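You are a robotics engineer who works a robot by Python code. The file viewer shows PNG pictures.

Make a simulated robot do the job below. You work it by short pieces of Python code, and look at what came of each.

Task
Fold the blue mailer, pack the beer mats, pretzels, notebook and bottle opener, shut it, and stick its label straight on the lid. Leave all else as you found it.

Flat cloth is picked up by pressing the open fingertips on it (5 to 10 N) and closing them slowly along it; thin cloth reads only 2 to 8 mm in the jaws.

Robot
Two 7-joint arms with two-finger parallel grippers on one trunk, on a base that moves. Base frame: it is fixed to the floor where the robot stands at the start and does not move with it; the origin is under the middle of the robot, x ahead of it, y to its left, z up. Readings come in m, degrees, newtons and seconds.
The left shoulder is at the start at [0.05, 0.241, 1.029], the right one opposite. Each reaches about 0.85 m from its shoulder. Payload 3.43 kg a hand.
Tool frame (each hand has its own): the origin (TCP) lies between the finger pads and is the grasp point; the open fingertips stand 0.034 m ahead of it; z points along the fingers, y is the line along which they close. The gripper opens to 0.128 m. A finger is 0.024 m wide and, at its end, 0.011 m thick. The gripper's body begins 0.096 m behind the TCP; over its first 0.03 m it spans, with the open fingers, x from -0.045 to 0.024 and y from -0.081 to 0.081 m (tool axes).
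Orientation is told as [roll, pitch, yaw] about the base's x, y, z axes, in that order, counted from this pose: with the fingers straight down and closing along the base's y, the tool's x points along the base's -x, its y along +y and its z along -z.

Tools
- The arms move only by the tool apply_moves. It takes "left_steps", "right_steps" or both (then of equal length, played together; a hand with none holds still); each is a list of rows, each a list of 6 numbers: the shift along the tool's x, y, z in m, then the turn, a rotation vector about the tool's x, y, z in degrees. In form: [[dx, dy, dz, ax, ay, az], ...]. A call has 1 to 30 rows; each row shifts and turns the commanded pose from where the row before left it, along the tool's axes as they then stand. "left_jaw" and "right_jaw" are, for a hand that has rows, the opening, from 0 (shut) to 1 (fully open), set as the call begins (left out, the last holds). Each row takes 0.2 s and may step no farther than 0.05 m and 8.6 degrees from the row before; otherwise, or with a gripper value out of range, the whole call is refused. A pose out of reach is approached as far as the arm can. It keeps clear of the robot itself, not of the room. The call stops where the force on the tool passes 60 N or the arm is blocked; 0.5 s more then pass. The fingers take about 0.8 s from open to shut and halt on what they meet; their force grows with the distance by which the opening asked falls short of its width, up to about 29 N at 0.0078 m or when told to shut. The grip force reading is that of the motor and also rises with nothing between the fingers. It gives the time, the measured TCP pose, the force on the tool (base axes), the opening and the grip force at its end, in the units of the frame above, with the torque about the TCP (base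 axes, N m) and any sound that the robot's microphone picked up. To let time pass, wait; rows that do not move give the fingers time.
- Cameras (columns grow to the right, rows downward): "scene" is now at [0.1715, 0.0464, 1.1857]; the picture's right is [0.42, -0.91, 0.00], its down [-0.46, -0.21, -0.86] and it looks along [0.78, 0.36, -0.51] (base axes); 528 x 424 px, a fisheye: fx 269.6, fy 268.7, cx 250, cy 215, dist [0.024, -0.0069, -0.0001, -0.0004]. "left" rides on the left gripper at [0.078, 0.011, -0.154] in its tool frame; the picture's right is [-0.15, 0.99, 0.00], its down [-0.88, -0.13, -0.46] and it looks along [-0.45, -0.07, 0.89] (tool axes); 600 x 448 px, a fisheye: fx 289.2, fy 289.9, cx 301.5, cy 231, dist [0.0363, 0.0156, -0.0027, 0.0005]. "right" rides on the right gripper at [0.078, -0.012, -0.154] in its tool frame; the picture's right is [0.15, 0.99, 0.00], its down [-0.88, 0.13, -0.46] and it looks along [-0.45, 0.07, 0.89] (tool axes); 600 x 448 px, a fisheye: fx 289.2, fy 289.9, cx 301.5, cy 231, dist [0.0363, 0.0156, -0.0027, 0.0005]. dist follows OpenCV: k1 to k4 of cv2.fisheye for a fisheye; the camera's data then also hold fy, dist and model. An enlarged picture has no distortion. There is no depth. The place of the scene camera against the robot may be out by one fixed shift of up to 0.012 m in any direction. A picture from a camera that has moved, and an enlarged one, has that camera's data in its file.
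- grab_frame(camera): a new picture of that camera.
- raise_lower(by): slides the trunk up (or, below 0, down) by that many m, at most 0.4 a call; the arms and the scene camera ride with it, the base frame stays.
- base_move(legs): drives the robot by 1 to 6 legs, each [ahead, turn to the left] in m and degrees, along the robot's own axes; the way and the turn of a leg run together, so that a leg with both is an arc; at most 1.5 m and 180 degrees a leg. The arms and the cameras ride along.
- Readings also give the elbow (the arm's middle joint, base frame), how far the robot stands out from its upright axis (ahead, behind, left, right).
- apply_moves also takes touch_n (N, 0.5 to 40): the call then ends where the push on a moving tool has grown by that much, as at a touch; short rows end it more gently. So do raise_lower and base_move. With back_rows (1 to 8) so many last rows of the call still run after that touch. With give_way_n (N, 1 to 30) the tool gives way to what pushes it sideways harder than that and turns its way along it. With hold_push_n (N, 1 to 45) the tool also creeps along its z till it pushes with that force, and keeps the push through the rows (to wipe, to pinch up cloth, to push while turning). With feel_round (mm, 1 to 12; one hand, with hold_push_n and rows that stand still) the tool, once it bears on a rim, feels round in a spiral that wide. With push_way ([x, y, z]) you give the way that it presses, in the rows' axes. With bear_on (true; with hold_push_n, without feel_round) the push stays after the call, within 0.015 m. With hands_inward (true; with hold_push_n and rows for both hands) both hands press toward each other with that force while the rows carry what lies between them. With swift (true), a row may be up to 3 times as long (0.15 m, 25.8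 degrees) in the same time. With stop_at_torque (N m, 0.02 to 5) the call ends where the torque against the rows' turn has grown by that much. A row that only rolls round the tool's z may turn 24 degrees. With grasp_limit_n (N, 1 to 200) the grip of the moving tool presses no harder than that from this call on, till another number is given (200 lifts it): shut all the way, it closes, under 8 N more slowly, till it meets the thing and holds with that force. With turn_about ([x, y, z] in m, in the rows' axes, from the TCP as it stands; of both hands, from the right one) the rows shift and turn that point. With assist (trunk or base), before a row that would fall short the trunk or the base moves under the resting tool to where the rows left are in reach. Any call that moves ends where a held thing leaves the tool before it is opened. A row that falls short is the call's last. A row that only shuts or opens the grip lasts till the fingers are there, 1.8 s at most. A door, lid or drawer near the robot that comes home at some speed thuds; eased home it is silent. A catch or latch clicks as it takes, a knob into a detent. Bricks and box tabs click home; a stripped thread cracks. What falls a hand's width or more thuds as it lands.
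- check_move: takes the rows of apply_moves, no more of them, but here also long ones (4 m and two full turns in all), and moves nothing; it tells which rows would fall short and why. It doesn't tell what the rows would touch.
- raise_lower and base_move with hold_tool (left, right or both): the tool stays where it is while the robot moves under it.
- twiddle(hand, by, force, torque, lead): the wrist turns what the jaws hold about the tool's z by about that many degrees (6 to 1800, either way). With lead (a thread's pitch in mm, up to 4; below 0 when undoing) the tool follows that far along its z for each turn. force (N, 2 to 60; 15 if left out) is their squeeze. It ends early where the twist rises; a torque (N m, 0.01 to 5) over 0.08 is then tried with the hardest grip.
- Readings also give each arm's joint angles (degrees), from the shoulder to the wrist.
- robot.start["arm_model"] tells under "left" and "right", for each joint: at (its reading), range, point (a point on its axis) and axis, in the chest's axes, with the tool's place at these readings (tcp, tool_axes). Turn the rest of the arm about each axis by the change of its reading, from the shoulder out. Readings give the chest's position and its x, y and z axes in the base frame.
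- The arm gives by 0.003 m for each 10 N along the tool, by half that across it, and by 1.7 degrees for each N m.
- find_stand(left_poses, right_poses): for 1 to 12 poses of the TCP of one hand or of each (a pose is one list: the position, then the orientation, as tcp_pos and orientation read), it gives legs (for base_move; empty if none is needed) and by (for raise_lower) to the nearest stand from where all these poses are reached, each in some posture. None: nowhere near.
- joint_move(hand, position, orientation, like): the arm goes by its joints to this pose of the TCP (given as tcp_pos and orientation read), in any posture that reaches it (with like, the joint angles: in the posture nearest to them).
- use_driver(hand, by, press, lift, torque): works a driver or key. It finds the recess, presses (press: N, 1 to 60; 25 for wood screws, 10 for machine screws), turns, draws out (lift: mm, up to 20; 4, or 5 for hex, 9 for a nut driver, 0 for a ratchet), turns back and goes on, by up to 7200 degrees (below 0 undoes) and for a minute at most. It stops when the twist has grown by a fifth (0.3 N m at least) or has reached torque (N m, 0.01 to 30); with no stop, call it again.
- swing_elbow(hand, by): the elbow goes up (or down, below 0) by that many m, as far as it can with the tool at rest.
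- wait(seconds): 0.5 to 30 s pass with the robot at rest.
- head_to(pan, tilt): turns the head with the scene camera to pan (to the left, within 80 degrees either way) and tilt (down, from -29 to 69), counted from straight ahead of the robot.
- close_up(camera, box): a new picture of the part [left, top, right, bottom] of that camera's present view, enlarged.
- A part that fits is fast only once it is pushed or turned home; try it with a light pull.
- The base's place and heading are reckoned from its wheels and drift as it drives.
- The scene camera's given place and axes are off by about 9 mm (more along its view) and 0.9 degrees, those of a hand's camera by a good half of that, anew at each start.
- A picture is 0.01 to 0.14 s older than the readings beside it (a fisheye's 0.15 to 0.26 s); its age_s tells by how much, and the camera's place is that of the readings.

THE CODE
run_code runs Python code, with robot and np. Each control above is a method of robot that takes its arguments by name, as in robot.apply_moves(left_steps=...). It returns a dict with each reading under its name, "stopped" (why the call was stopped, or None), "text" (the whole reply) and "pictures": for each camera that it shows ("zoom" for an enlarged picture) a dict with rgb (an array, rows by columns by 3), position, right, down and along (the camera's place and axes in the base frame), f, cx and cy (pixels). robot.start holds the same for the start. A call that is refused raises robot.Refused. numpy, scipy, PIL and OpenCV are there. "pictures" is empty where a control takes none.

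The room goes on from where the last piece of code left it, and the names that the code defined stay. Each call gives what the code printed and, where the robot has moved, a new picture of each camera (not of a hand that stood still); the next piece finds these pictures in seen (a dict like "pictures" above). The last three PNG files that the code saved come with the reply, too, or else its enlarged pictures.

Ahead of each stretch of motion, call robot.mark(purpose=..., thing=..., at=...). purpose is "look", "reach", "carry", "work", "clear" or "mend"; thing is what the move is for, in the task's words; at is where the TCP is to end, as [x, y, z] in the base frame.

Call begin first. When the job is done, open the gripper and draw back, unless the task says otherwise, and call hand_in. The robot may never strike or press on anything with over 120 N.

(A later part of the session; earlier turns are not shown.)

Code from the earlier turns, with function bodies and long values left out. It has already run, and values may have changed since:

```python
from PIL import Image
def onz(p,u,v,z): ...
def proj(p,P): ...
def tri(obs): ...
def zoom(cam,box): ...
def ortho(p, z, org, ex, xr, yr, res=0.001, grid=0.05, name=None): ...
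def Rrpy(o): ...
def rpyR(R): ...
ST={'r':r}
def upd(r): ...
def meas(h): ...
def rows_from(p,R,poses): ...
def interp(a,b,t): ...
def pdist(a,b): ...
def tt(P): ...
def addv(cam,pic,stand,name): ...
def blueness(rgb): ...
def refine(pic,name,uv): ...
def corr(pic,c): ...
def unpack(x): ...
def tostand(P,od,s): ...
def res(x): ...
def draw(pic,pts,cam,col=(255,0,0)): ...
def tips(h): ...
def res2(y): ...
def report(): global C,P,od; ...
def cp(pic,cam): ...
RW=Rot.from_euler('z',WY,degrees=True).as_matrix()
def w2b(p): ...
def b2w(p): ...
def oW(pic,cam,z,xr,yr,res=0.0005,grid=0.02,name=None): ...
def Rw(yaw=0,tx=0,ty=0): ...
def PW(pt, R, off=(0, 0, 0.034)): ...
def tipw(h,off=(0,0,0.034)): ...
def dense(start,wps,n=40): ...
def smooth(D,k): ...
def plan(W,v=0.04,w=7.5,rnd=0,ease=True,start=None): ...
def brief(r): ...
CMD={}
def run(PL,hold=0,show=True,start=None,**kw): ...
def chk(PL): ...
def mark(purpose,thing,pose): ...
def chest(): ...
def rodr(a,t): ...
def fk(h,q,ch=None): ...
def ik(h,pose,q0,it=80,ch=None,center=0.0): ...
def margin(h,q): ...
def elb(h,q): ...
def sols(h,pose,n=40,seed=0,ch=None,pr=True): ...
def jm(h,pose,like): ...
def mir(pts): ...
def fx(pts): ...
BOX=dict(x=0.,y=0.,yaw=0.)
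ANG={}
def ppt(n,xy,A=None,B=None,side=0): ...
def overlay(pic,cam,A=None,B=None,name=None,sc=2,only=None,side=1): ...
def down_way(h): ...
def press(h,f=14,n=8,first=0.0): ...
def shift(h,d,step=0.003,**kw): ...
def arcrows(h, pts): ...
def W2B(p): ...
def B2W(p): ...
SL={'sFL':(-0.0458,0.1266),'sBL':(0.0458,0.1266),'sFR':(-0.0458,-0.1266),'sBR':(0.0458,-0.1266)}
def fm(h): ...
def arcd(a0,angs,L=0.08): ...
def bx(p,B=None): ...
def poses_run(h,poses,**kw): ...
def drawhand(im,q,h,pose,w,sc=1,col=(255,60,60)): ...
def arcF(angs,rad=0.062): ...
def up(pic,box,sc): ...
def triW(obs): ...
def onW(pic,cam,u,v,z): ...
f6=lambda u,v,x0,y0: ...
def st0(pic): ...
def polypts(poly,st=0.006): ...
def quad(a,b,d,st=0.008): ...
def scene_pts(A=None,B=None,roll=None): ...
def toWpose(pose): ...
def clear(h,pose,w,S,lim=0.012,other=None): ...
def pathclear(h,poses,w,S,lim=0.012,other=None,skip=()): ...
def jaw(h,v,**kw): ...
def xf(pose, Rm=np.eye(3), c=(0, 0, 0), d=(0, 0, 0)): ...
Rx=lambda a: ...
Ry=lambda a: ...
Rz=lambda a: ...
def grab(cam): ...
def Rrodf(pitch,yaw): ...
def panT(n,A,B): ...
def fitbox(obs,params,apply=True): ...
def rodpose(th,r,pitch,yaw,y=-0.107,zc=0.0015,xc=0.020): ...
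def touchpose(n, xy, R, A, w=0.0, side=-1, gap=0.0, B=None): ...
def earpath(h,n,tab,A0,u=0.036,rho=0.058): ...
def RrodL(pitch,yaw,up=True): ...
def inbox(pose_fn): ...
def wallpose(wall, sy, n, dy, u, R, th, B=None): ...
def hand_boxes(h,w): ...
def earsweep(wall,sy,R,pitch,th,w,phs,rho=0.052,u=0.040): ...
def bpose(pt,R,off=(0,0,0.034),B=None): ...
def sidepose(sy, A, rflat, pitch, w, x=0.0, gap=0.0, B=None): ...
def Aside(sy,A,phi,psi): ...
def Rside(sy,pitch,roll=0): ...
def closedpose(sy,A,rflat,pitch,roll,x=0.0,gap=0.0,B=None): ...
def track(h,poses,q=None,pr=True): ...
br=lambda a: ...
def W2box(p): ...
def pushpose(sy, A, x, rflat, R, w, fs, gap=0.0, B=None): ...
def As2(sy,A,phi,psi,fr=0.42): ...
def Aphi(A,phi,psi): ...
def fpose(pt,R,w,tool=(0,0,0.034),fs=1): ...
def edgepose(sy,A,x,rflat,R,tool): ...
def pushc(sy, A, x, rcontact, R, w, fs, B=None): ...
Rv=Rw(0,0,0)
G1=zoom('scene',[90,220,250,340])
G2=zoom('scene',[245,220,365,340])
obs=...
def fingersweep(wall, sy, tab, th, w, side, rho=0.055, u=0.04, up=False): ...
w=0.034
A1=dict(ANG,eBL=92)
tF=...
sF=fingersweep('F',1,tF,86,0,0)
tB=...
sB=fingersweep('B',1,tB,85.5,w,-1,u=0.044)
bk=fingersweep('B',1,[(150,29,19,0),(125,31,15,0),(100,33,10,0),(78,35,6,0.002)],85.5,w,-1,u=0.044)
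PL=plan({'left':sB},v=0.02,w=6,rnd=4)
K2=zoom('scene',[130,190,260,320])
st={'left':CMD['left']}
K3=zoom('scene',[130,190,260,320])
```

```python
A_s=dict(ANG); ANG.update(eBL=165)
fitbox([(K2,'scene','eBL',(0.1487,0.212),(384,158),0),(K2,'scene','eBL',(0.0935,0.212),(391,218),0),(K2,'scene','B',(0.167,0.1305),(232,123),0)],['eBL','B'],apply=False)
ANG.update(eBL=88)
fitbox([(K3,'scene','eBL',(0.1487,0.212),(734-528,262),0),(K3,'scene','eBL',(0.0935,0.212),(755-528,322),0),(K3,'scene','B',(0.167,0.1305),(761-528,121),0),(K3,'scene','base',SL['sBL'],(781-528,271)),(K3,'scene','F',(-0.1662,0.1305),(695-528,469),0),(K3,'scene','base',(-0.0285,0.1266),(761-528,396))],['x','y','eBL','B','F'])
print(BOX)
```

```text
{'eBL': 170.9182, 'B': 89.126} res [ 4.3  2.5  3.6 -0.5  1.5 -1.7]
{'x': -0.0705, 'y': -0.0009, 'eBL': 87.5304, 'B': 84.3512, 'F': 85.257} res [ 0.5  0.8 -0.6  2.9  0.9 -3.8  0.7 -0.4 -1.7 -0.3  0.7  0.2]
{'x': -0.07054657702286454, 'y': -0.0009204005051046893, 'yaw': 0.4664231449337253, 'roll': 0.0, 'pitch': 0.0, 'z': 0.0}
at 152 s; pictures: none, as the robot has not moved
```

```python
G1=zoom('scene',[90,220,250,340]); G2=zoom('scene',[245,220,365,340]); lf=seen['left']
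def near(pic,cam,n,xy,kind='i',side=1):
    uv=proj(cp(pic,cam),W2B(ppt(n,xy,side=side))); return uv
Image.fromarray(br(np.hstack([overlay(G1,'scene',sc=1,side=1),overlay(G2,'scene',sc=1,side=0)]))).save('a.png')
Image.fromarray(br(np.hstack([G1['rgb'],G2['rgb']]))).save('b.png')
```

```text
at 152 s; pictures: a.png, b.png
```

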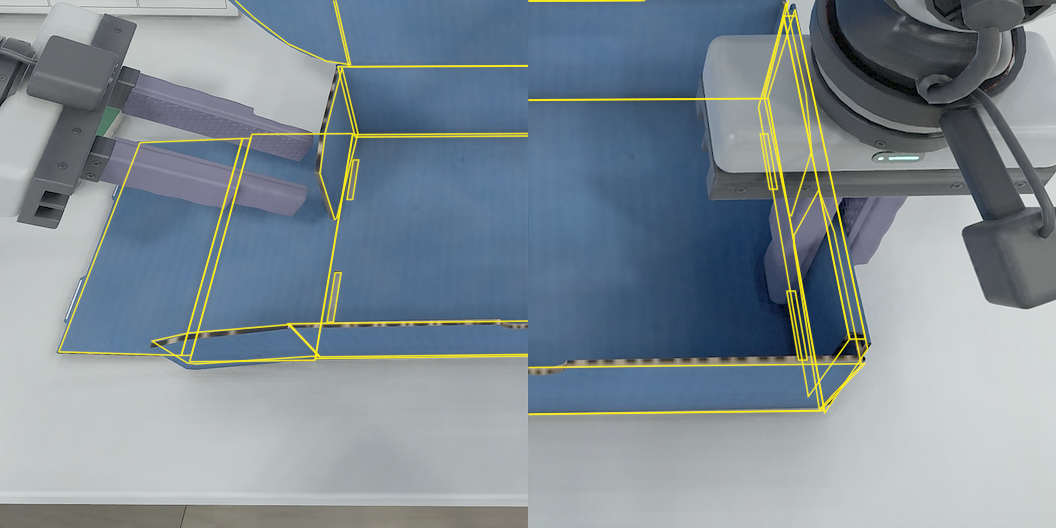

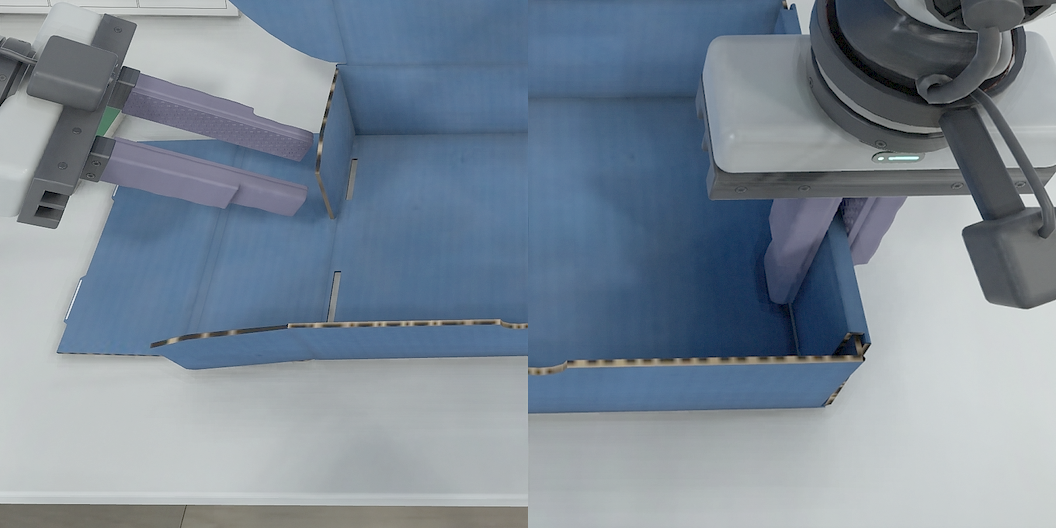

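```python
BOX.update(x=-0.0697,y=-0.0005,yaw=0.9); ANG.update(F=85,eFL=-4)
tF=[(-5,42,0,0.022),(10,43,0,0.003),(35,44,0,0),(60,45,0,0),(85,45,0,0),(110,45,0,0),(132,45,-4,0),(153,44,-8,0),(170,43,-10,0)]
sF=fingersweep('F',1,tF,85,0,0)
m1=PW([-0.085,0.215,0.055],RrodL(38,3,False)); m2=PW([-0.17,0.243,0.048],RrodL(41,0,False)); m3=xf(sF[0],d=(0,0.035,0.004))
PL=plan({'left':[m1,m2,m3]+sF},v=0.025,w=7,rnd=7); chk(PL); S=scene_pts()
print([clear('left',ps,0.0,S,0.012) for ps in PL['left'][:11]]); print(clear('left',sF[-1],0,scene_pts(dict(ANG,eFL=170)),0.012))
mR=meas('right'); PL['right']=[xf(mR,d=(0,0,0.002))]+[xf(mR,d=(0,0,0.004))]*(len(PL['left'])-1)
mark('work','blue mailer',sF[-1])
r=run(PL,left_jaw=0.0,right_jaw=0.0,grasp_limit_n=200,hold=1); fm('left'); K2=zoom('scene',[130,230,260,360])
bk=fingersweep('F',1,[(150,44,-8,0),(125,45,-4,0),(100,45,0,0),(78,45,0,0.003)],85,0,0)
st={'left':CMD['left']}; mark('clear','blue mailer',bk[-1]); r=run(plan({'left':bk},v=0.02,w=6,start=st),start=st,hold=1)
K3=zoom('scene',[130,230,260,360]); Image.fromarray(br(np.hstack([K2['rgb'],K3['rgb']]))).save('a.png')
```

```text
19 rows: every row is in reach
[{}, {}, {}, {}, {}, {}, {}, {}, {}, {}, {'eFL': (0.0036, 'finger+')}]
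{'F': (0.0088, 'finger-'), 'eFL': (0.0006, 'tip-')}
t=156.5 stopped=None
 left tip [-0.138   0.0761  0.0429] z-axis [-0.06 -0.72 -0.69] F [ 0.9 -0.1  0. ] w 0.0000 grip 22.9 q [44.8, 64.9, -69.7, 122.6, 98.8, -48.6, -60.0]
 right tip [-0.0965 -0.1315  0.009 ] z-axis [ 0.01  0.   -1.  ] F [ 1.2 -1.  12.5] w 0.0084 grip 29.0 q [84.4, 36.0, -104.0, 116.1, -102.3, 76.6, -100.0]
  | left joints allow a turn about the tool's z of: [110.0, -230.0]
  | right joints allow a turn about the tool's z of: [280.0, -70.0]
left F [ 0.8889 -0.0995  0.    ] M [0.0282 0.0103 0.    ]
t=158.1 stopped=None
 left tip [-0.1122  0.1553  0.0471] z-axis [ 0.07 -0.7  -0.71] F [ 0.   0.2 -0.6] w 0.0000 grip 22.5 q [40.7, 77.9, -65.7, 121.5, 108.1, -44.2, -67.2]
 right tip [-0.0965 -0.1315  0.009 ] z-axis [ 0.01  0.   -1.  ] F [ 0.8 -0.4 12.1] w 0.0084 grip 29.5 q [84.4, 36.0, -104.0, 116.1, -102.3, 76.6, -100.0]
  | left joints allow a turn about the tool's z of: [100.0, -240.0]
at 158 s; pictures: scene, left, a.png
```

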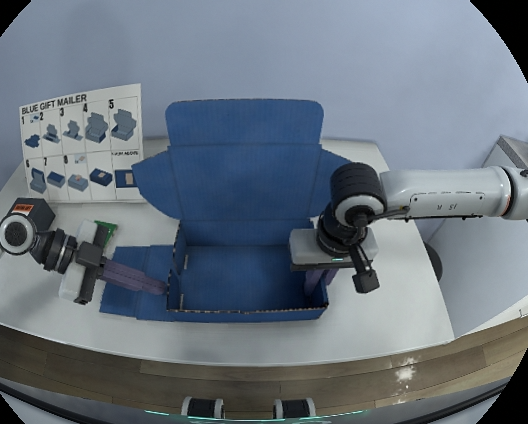

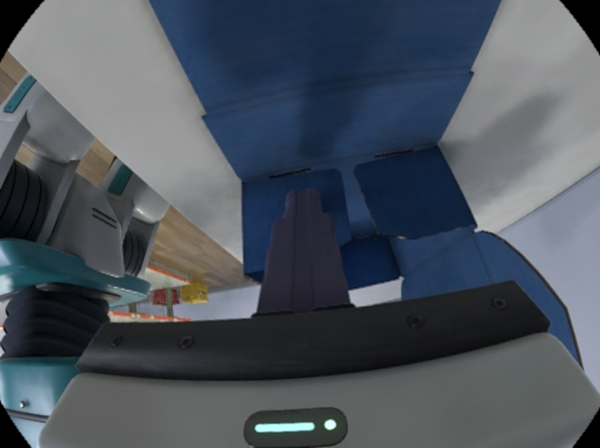

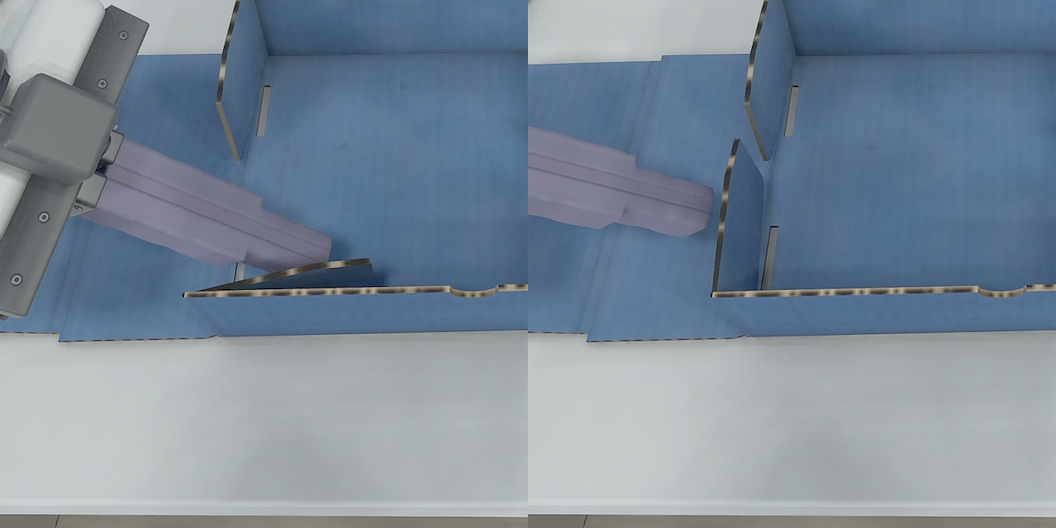

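```python
ANG.update(eFL=88,eBL=88); sy=1; A0=dict(ANG); xs=-0.02
ins0=bpose([xs,0.327,0.017],Rside(sy,36,0)); ins1=bpose([xs,0.273,0.016],Rside(sy,36,0))
t1=[(18,0.272,36,0,0.007),(32,0.266,37,0,0.002),(46,0.26,39,0,0),(60,0.255,41,0,0),(74,0.25,44,0,0),(83,0.248,46,0,0),(89,0.248,47,0,0)]
p1=[closedpose(sy,Aside(sy,A0,ph,0),r_,pt,ro,x=xs,gap=g) for ph,r_,pt,ro,g in t1]
for (ph,*_),ps in zip(t1,p1): print(ph,clear('left',ps,0,scene_pts(Aside(sy,A0,ph,0)),0.012))
m=meas('left'); v1=PW([-0.105,0.235,0.07],interp(m,ins0,0.4)[1]); v2=PW([-0.096,0.32,0.05],interp(m,ins0,0.85)[1])
gR0=CMD['right']=xf(meas('right'),d=(0,0,-0.0036)); gR1=xf(meas('right'),d=(0,0,-0.0015)); gR2=xf(gR1,Rx(7.5),bx([0,-0.134,0]))
st={'right':gR0}
PL=plan({'left':[v1,v2,ins0],'right':[gR1,gR1,gR2]},v=0.025,w=5,rnd=8,start=st); chk(PL); pathclear('left',PL['left'],0,scene_pts(),0.015)
t2=[(8,0.268,48),(30,0.27,58),(52,0.27,70),(74,0.27,82),(95,0.27,89),(115,0.27,90)]
p2=[sidepose(sy,As2(sy,A0,88.5,ps,0.45),r_,pt,0.07,x=xs) for ps,r_,pt in t2]
chk(plan({'left':[v1,v2,ins0,ins1]+p1+p2},v=0.04,w=8)); o=track('left',[v1,v2,ins0,ins1]+p1[::2]+p2[::2])
for (psi,*_),ps in zip(t2,p2): print(psi,clear('left',ps,0.07,scene_pts(As2(sy,A0,88.5,psi,0.45)),0.015,other=('right',meas('right'),0.01)))
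```

```text
18 {'iL': (-0.0029, 'tip-')}
32 {'iL': (-0.0019, 'finger-')}
46 {'iL': (-0.0016, 'finger-')}
60 {'iL': (0.0009, 'tip-')}
74 {'iL': (0.0, 'tip-')}
83 {'iL': (0.0002, 'tip-')}
89 {'iL': (0.0, 'tip-')}
20 rows: every row is in reach
left clearance: {'table': (0.0081, 'tip+', 19)}
25 rows: every row is in reach
[ 42.  85. -64. 110. 130. -57. -52.] 0.0 [-0.37  0.54  0.35]
[ 40.  83. -66.  89. 142. -70. -31.] 0.0 [-0.37  0.54  0.35]
[ 38.  80. -69.  82. 144. -70. -24.] 0.0 [-0.36  0.54  0.33]
[ 39.  79. -69.  92. 142. -62. -17.] 0.0 [-0.35  0.54  0.32]
[ 39.  80. -69.  93. 141. -62. -16.] 0.0 [-0.36  0.54  0.33]
[ 46.  83. -66. 107. 134. -59.   2.] 0.0 [-0.36  0.54  0.35]
[ 52.  79. -65. 117. 120. -58.  24.] 0.0 [-0.34  0.54  0.34]
[ 56.  74. -65. 121. 112. -58.  36.] 0.0 [-0.32  0.53  0.33]
[ 55.  76. -65. 119. 113. -59.  33.] 0.0 [-0.33  0.53  0.34]
[ 69.  58. -69. 124.  90. -80.  66.] 0.0 [-0.24  0.49  0.32]
[ 75.  39. -78. 120.  81. -97.  81.] 0.0 [-0.16  0.41  0.32]
8 {'iL': (0.0006, 'tip-')}
30 {'iL': (0.0004, 'tip-')}
52 {'iL': (0.0005, 'tip-')}
74 {'iL': (0.0003, 'tip-')}
95 {'iL': (0.0002, 'tip-')}
115 {'iL': (0.0009, 'tip-')}
at 158 s; pictures: scene
```

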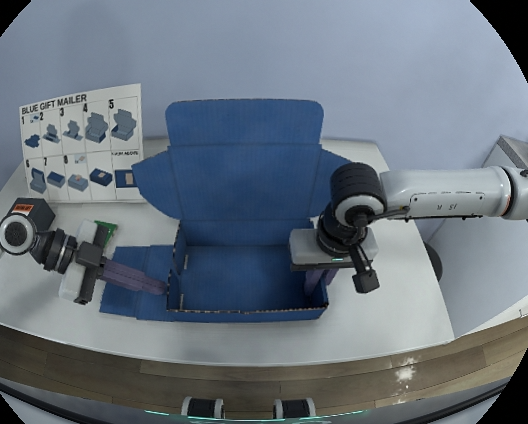

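```python
PL=plan({'left':[v1,v2,ins0],'right':[gR1,gR1,gR2]},v=0.03,w=7.5,rnd=8,start=st)
mark('reach','blue mailer',ins0); r=run(PL,start=st)
K1=zoom('scene',[70,220,200,350]); lf=seen['left']
```

```text
t=161.8 stopped=None
 left tip [-0.096  0.326  0.016] z-axis [ 0.01 -0.81 -0.59] F [-0.5  0.9  0.3] w 0.0000 grip 22.9 q [36.4, 79.2, -66.1, 81.8, 143.7, -70.5, -23.0]
 right tip [-0.0968 -0.1323  0.0075] z-axis [ 0.    0.12 -0.99] F [-0.7 -0.8 10.3] w 0.0084 grip 28.9 q [82.6, 42.7, -102.5, 118.2, -101.7, 70.5, -105.2]
  | left joints allow a turn about the tool's z of: [150.0, -200.0]
  | right joints allow a turn about the tool's z of: [280.0, -60.0]
at 162 s; pictures: scene, right, left, 260_zoom.png
```

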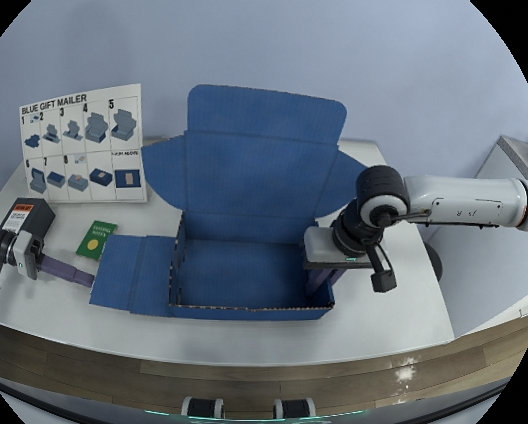

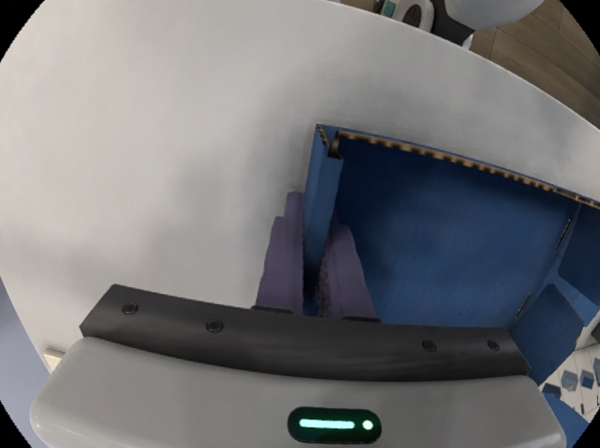

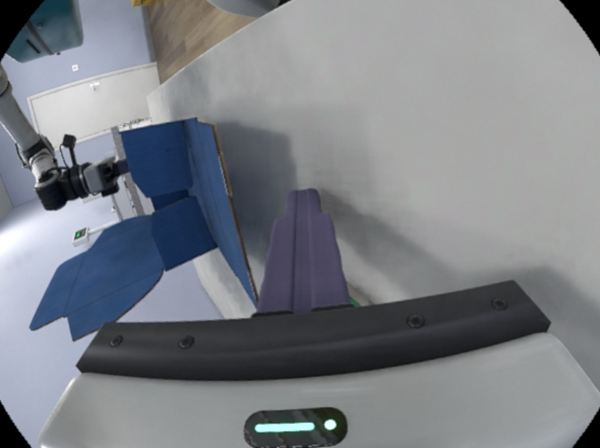

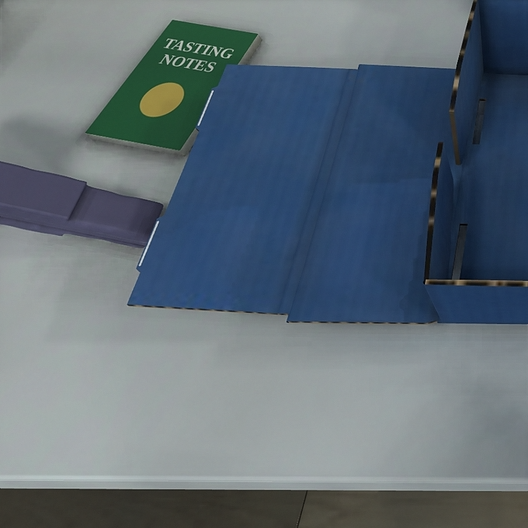

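```python
e=triW([(K1,'scene',127,305),(lf,'left',214,125)]); print(e)
assert e[0][2]>0.038
mark('work','blue mailer',p1[-1])
st={'right':gR2}
PL=plan({'left':[ins1]+p1,'right':[gR2,interp(gR2,gR1,0.5)]+[gR1]*6},v=0.022,w=7,rnd=6,start=st); r=run(PL,start=st,hold=1); fm('left'); fm('right')
K3=zoom('scene',[120,190,260,330]); K4=zoom('right',[470,170,600,360]); Image.fromarray(br(np.hstack([np.pad(K3['rgb'],((0,72),(0,0),(0,0))),K4['rgb']]))).save('a.png')
```

```text
(array([-0.1493,  0.2816,  0.0658]), np.float64(47.4))
t=164.6 stopped=None
 left tip [-0.0917  0.1445  0.1144] z-axis [ 0.01 -0.68 -0.73] F [-0.5  1.3  0.2] w 0.0000 grip 22.7 q [56.1, 74.1, -65.5, 120.6, 111.7, -58.1, 35.9]
 right tip [-0.0975 -0.1302  0.008 ] z-axis [ 0.01 -0.01 -1.  ] F [ 0.1 -2.6  8.1] w 0.0084 grip 28.5 q [84.3, 35.8, -103.7, 116.3, -102.3, 77.2, -99.7]
  | left joints allow a turn about the tool's z of: [210.0, -140.0]
  | right joints allow a turn about the tool's z of: [290.0, -70.0]
left F [-0.483   1.3141  0.2   ] M [ 0.0375  0.0138 -0.01  ]
right F [ 0.1115 -2.6225  8.1   ] M [ 0.0324 -0.2331  0.03  ]
at 165 s; pictures: scene, right, left, a.png
```

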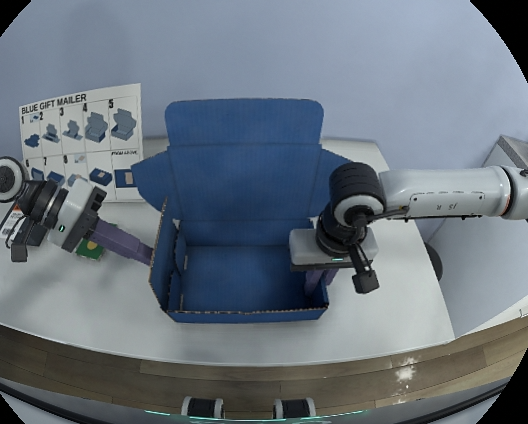

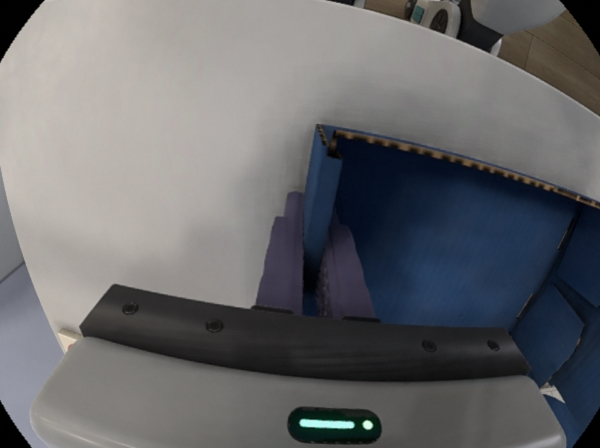

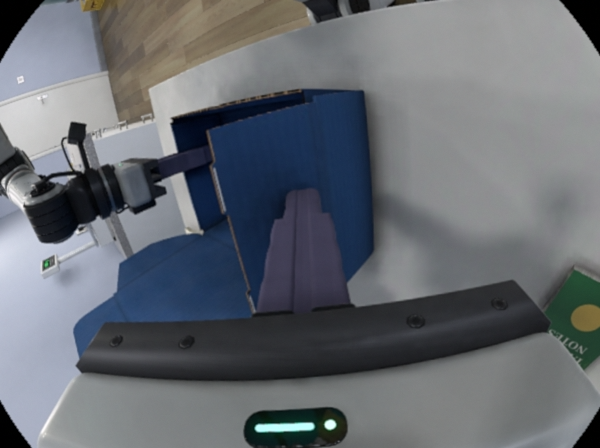

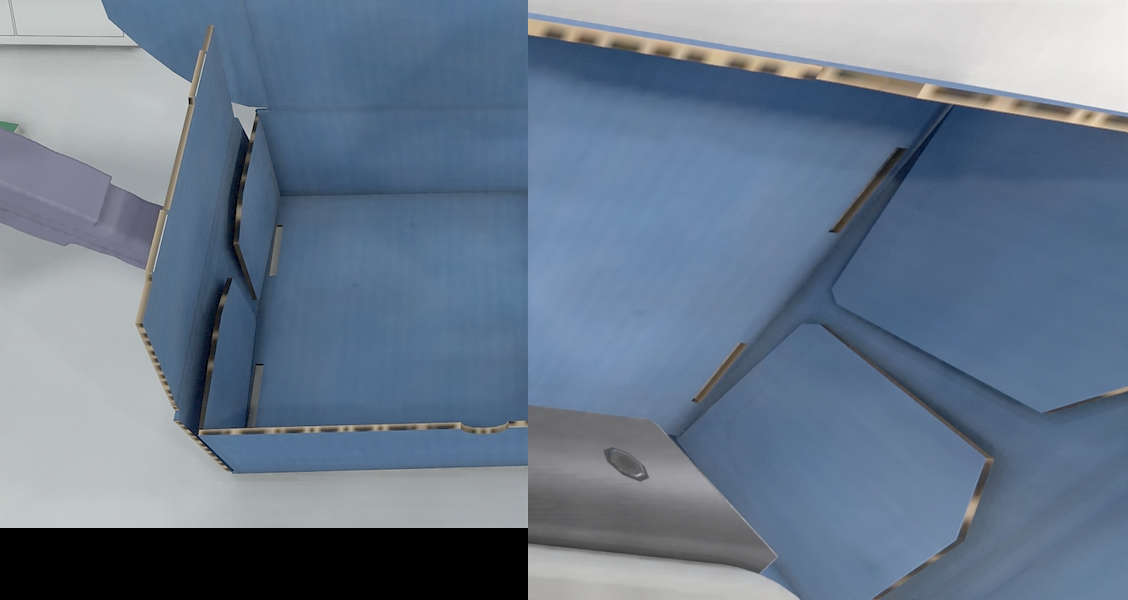

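```python
lf=seen['left']; ANG.update(oL=84,tL=3,iL=4)
obs=[(K3,'scene','iL',(0.0803,0.2993),(211,27),0),(K3,'scene','iL',(-0.0803,0.2993),(139,324),0),(K3,'scene','oL',(-0.0875,0.213),(176,420),0),(K3,'scene','oL',(-0.0875,0.1325),(232,471),0),(K3,'scene','F',(-0.1662,0.1305),(200,432),0),(K3,'scene','B',(0.167,0.1305),(257,110),0),(K3,'scene','eFL',(-0.1487,0.212),(228,279),0),(K3,'scene','eBL',(0.1487,0.212),(236,243),0),(K3,'scene','base',SL['sBL'],(276,251)),
(lf,'left','oL',(-0.0875,0.1325),(364,91),-1),(lf,'left','oL',(0.0875,0.1325),(374,250),-1),(lf,'left','iL',(-0.0803,0.2993),(208,131),0),(lf,'left','F',(-0.1662,-0.1305),(171,118),0)]
fitbox(obs,['x','y','yaw','oL','iL','F','B','eFL','eBL'])
for n,xy in(('eFL',(-0.1605,0.187)),('eBL',(0.1605,0.187)),('oL',(0,0.213))): print(n,W2box(ppt(n,xy,side=0)))
```

```text
{'x': -0.0721, 'y': -0.0013, 'yaw': 1.2776, 'oL': 83.1174, 'iL': 9.0872, 'F': 85.4028, 'B': 84.3095, 'eFL': 87.3051, 'eBL': 88.279} res [ 0.  -1.4 -0.2 -1.5 -0.5  0.5  1.8  3.3 -0.7  0.2  0.2 -0.2 -0.1 -1.  -0.   0.2  0.7 -1.3  1.5 -1.8  1.3  1.5 -0.9 -0.3 -0.8  0.2]
eFL [-0.0352  0.1322  0.0798]
eBL [0.0366 0.1312 0.0808]
oL [0.     0.1421 0.0814]
at 165 s; pictures: none, as the robot has not moved
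```

```python
A0=dict(ANG); w=0.07
t2=[(85.5,18,0.268,50),(87,36,0.268,60),(87.5,56,0.268,71),(87.5,76,0.268,82),(87.5,95,0.268,89),(87.5,112,0.266,90),(87.5,126,0.264,90)]
p2=[sidepose(sy,As2(sy,A0,ph,ps,0.45),r_,pt,w,x=xs) for ph,ps,r_,pt in t2]
m=meas('left'); mark('work','blue mailer',p2[-1])
r=run({'left':[interp(m,p2[0],0.5),p2[0],p2[0]]},left_jaw=w/0.128,show=False)
st={'left':p2[0]}; r=run(plan({'left':p2[1:]},v=0.012,w=5,start=st),start=st,hold=1,touch_n=12); fm('left'); fm('right')
K3=zoom('scene',[120,190,260,330]); K4=zoom('right',[470,170,600,360]); Image.fromarray(br(np.hstack([np.pad(K3['rgb'],((0,72),(0,0),(0,0))),K4['rgb']]))).save('a.png')
```

```text
t=169.4 stopped=None
 left tip [-0.0944  0.1266  0.0698] z-axis [-0.   -0.01 -1.  ] F [ 1.1 -4.6  2.9] w 0.0706 grip 1.9 q [74.7, 40.7, -81.7, 120.3, 79.4, -93.6, 80.5]
 right tip [-0.0975 -0.1296  0.008 ] z-axis [ 0.01 -0.   -1.  ] F [ 0.4 -0.4  8.7] w 0.0084 grip 29.0 q [84.1, 35.8, -103.8, 116.1, -102.5, 77.0, -99.7]
  | left joints allow a turn about the tool's z of: [250.0, -90.0]
left F [ 1.0582 -4.6185  2.9   ] M [-0.2485 -0.0487  0.04  ]
right F [ 0.3602 -0.4003  8.7   ] M [ 0.064  -0.2322 -0.01  ]
at 169 s; pictures: scene, left, a.png
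```

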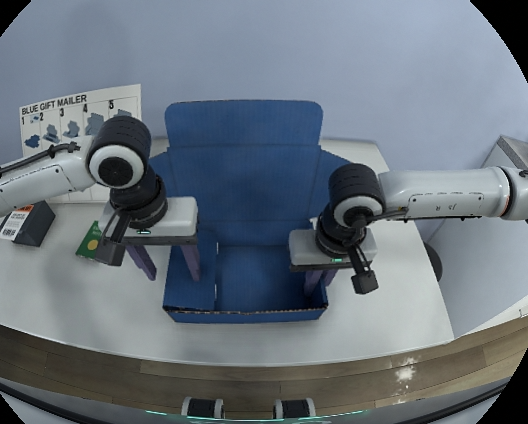

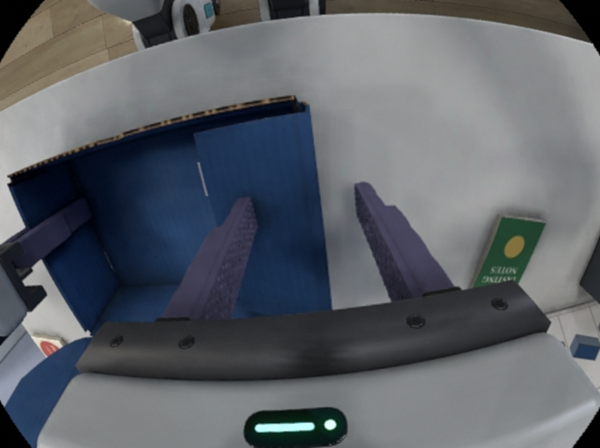

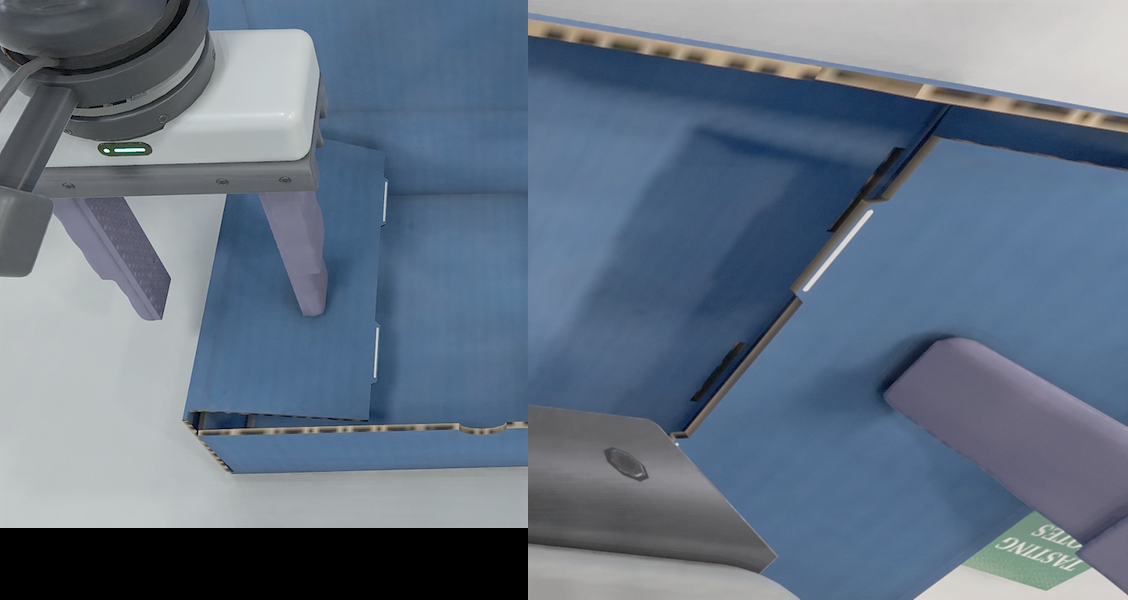

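```python
print(W2box(tipw('left',(0,-0.035,0.034))))
qa=bpose([xs,0.1185,0.049],Rv); qb=bpose([xs,0.1255,0.035],Rv); qc=bpose([xs,0.129,0.0365],Rv)
mark('work','blue mailer',qc); st={'left':CMD['left']}
r=run({'left':[interp(CMD['left'],qa,0.5),qa]},start=st,left_jaw=0.043/0.128,hold=1); fm('left')
r=run({'left':[interp(qa,qb,0.6),qb]},start={'left':qa},left_jaw=0.023/0.128,hold=1); fm('left')
assert abs(r['left_wrist_force'][2])<20
r=run({'left':[qc]},start={'left':qb},left_jaw=0.0,hold=4); fm('left')
K4=zoom('right',[470,170,600,360]); Image.fromarray(br(K4['rgb'])).save('a.png')
```

```text
[-0.0194  0.0934  0.0703]
t=170.3 stopped=None
 left tip [-0.0951  0.1142  0.0521] z-axis [-0. -0. -1.] F [ 0.8 -0.8  2.5] w 0.0417 grip 3.4 q [73.1, 37.9, -83.4, 118.4, 76.7, -92.8, 81.6]
 right tip [-0.0976 -0.1306  0.0089] z-axis [ 0.01 -0.01 -1.  ] F [-0.   1.2  7.7] w 0.0084 grip 29.1 q [84.1, 35.7, -103.8, 116.1, -102.5, 76.9, -99.7]
  | left joints allow a turn about the tool's z of: [250.0, -90.0]
left F [ 0.8143 -0.7661  2.5   ] M [-0.0741 -0.0592  0.06  ]
t=171.2 stopped=None
 left tip [-0.0948  0.1221  0.0374] z-axis [-0.  0. -1.] F [0.9 1.6 5. ] w 0.0237 grip 2.5 q [71.7, 39.0, -84.3, 118.2, 74.8, -91.6, 80.4]
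 right tip [-0.0976 -0.1309  0.0089] z-axis [ 0.01 -0.01 -1.  ] F [1.2 0.8 7.6] w 0.0084 grip 28.7 q [84.1, 35.7, -103.8, 116.1, -102.5, 77.0, -99.7]
  | left joints allow a turn about the tool's z of: [250.0, -90.0]
left F [0.9001 1.6093 5.    ] M [-0.046  -0.0489  0.02  ]
t=172.2 stopped=None
 left tip [-0.0933  0.1255  0.0379] z-axis [-0.   -0.02 -1.  ] F [-1.6  0.1  2.9] w 0.0183 grip 27.4 q [71.4, 40.5, -83.7, 118.8, 75.2, -90.5, 79.3]
 right tip [-0.0977 -0.1307  0.0089] z-axis [ 0.  0. -1.] F [1.  0.7 7.1] w 0.0084 grip 29.1 q [84.0, 36.0, -103.8, 116.2, -102.4, 76.7, -99.9]
  | left joints allow a turn about the tool's z of: [250.0, -90.0]
left F [-1.6494  0.1396  2.9   ] M [-0.681   0.0267 -0.04  ]
at 172 s; pictures: scene, left, a.png
```

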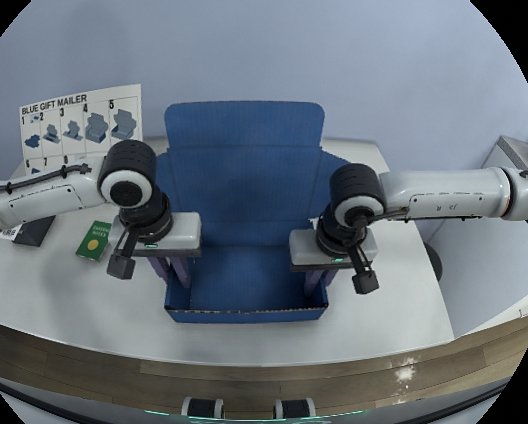

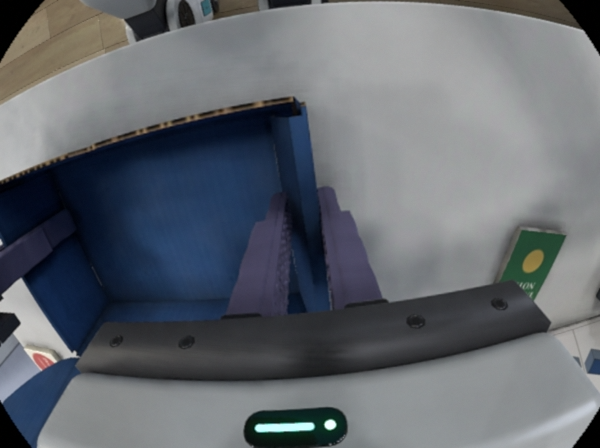

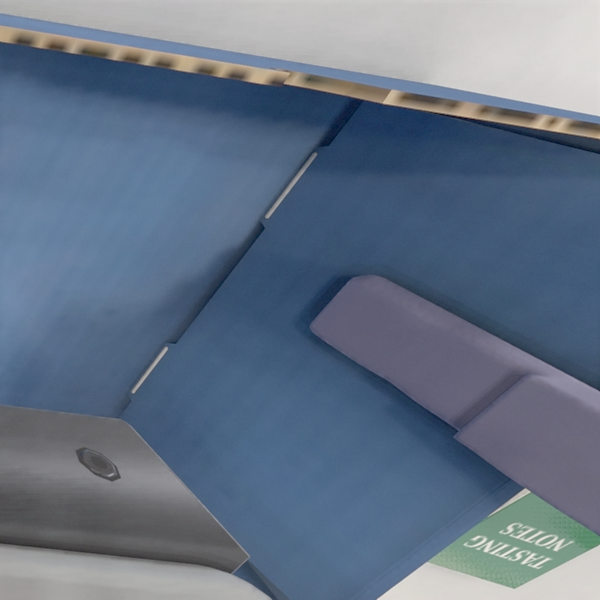

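```python
q1=bpose([xs,0.1265,0.036],Rv); q2=bpose([xs,0.126,0.019],Rv); q3=bpose([xs,0.129,0.021],Rv)
mark('mend','blue mailer',q3)
r=run({'left':[q1,q1,interp(q1,q2,0.5),q2]},start={'left':qc},left_jaw=0.033/0.128,hold=1); fm('left')
r=run({'left':[interp(q2,q3,0.5),q3]},start={'left':q2},left_jaw=0.0,hold=3); fm('left')
K4=zoom('right',[470,170,600,360]); Image.fromarray(br(K4['rgb'])).save('a.png')
```

```text
t=173.5 stopped=None
 left tip [-0.0929  0.1217  0.0208] z-axis [ 0. -0. -1.] F [ 0.4 -0.4  1.1] w 0.0337 grip 0.5 q [69.8, 39.0, -85.3, 117.4, 72.5, -89.8, 79.7]
 right tip [-0.0978 -0.1309  0.0089] z-axis [ 0.  0. -1.] F [1.2 0.7 8.1] w 0.0084 grip 28.4 q [84.0, 36.0, -103.8, 116.2, -102.4, 76.8, -99.9]
  | left joints allow a turn about the tool's z of: [250.0, -100.0]
left F [ 0.3602 -0.4003  1.1   ] M [-0.0529 -0.0301  0.01  ]
t=174.6 stopped=None
 left tip [-0.0947  0.128   0.0246] z-axis [-0.  0. -1.] F [-0.9  5.1  1.2] w 0.0087 grip 29.2 q [70.1, 39.8, -85.1, 117.9, 72.9, -90.3, 79.5]
 right tip [-0.0974 -0.1319  0.0085] z-axis [ 0.   -0.01 -1.  ] F [ 0.5 -1.6  8.1] w 0.0084 grip 28.5 q [84.1, 36.1, -103.8, 116.2, -102.4, 76.9, -99.9]
  | left joints allow a turn about the tool's z of: [250.0, -100.0]
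left F [-0.9146  5.0974  1.2   ] M [ 0.0751  0.0276 -0.12  ]
at 175 s; pictures: scene, left, a.png
```

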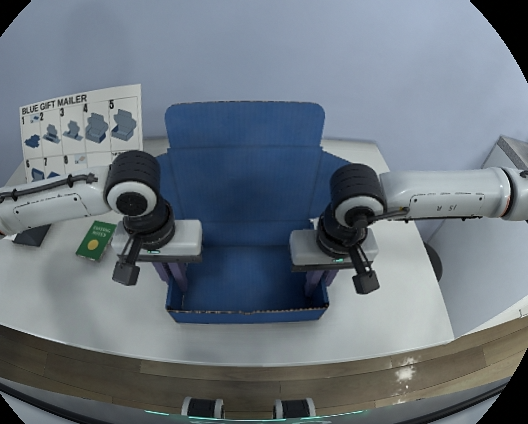

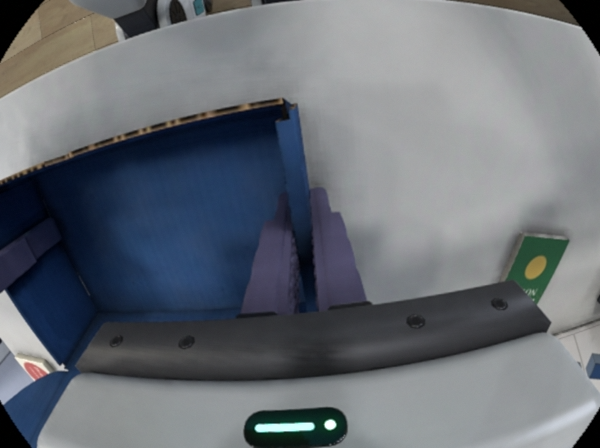

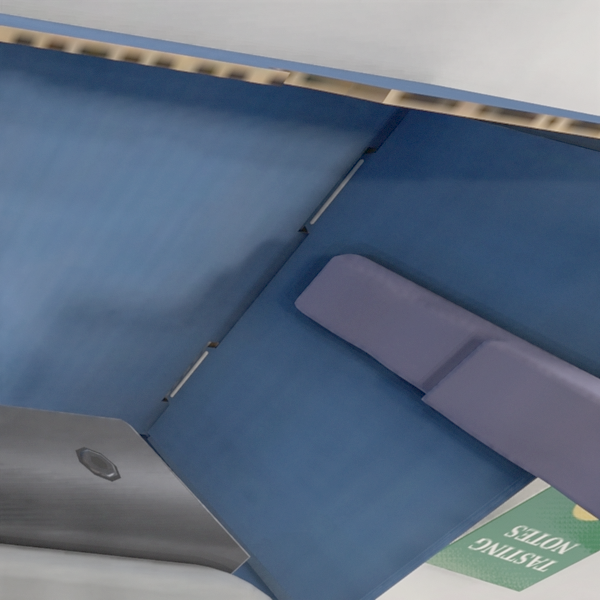

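```python
import inspect
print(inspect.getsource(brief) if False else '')
r=ST['r']
for k in r:
    if k not in('pictures','text'): print(k, r[k] if not isinstance(r[k],(dict,)) else {kk:vv for kk,vv in r[k].items() if kk!='pictures'})
p=grab('scene')
from PIL import Image
Image.fromarray(br(p['rgb']) if True else p['rgb']).save('s.png')
```

```text
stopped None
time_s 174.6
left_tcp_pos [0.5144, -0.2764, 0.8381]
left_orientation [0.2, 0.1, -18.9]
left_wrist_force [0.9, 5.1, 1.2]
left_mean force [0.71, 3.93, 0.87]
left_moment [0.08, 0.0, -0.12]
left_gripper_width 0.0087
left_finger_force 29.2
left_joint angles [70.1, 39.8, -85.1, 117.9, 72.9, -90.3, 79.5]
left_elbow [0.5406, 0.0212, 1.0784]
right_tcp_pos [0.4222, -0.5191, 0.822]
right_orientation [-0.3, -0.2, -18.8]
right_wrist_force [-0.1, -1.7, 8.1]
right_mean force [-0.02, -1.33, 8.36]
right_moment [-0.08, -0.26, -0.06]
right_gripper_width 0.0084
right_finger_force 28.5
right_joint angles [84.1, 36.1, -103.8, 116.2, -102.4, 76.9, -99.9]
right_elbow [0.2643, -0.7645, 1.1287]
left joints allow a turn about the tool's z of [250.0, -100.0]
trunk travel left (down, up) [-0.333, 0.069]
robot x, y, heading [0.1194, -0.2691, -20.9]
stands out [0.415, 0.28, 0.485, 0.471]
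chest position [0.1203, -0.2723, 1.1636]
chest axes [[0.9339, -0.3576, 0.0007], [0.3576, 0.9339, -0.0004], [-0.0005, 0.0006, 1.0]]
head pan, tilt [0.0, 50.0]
at 175 s; pictures: s.png
```

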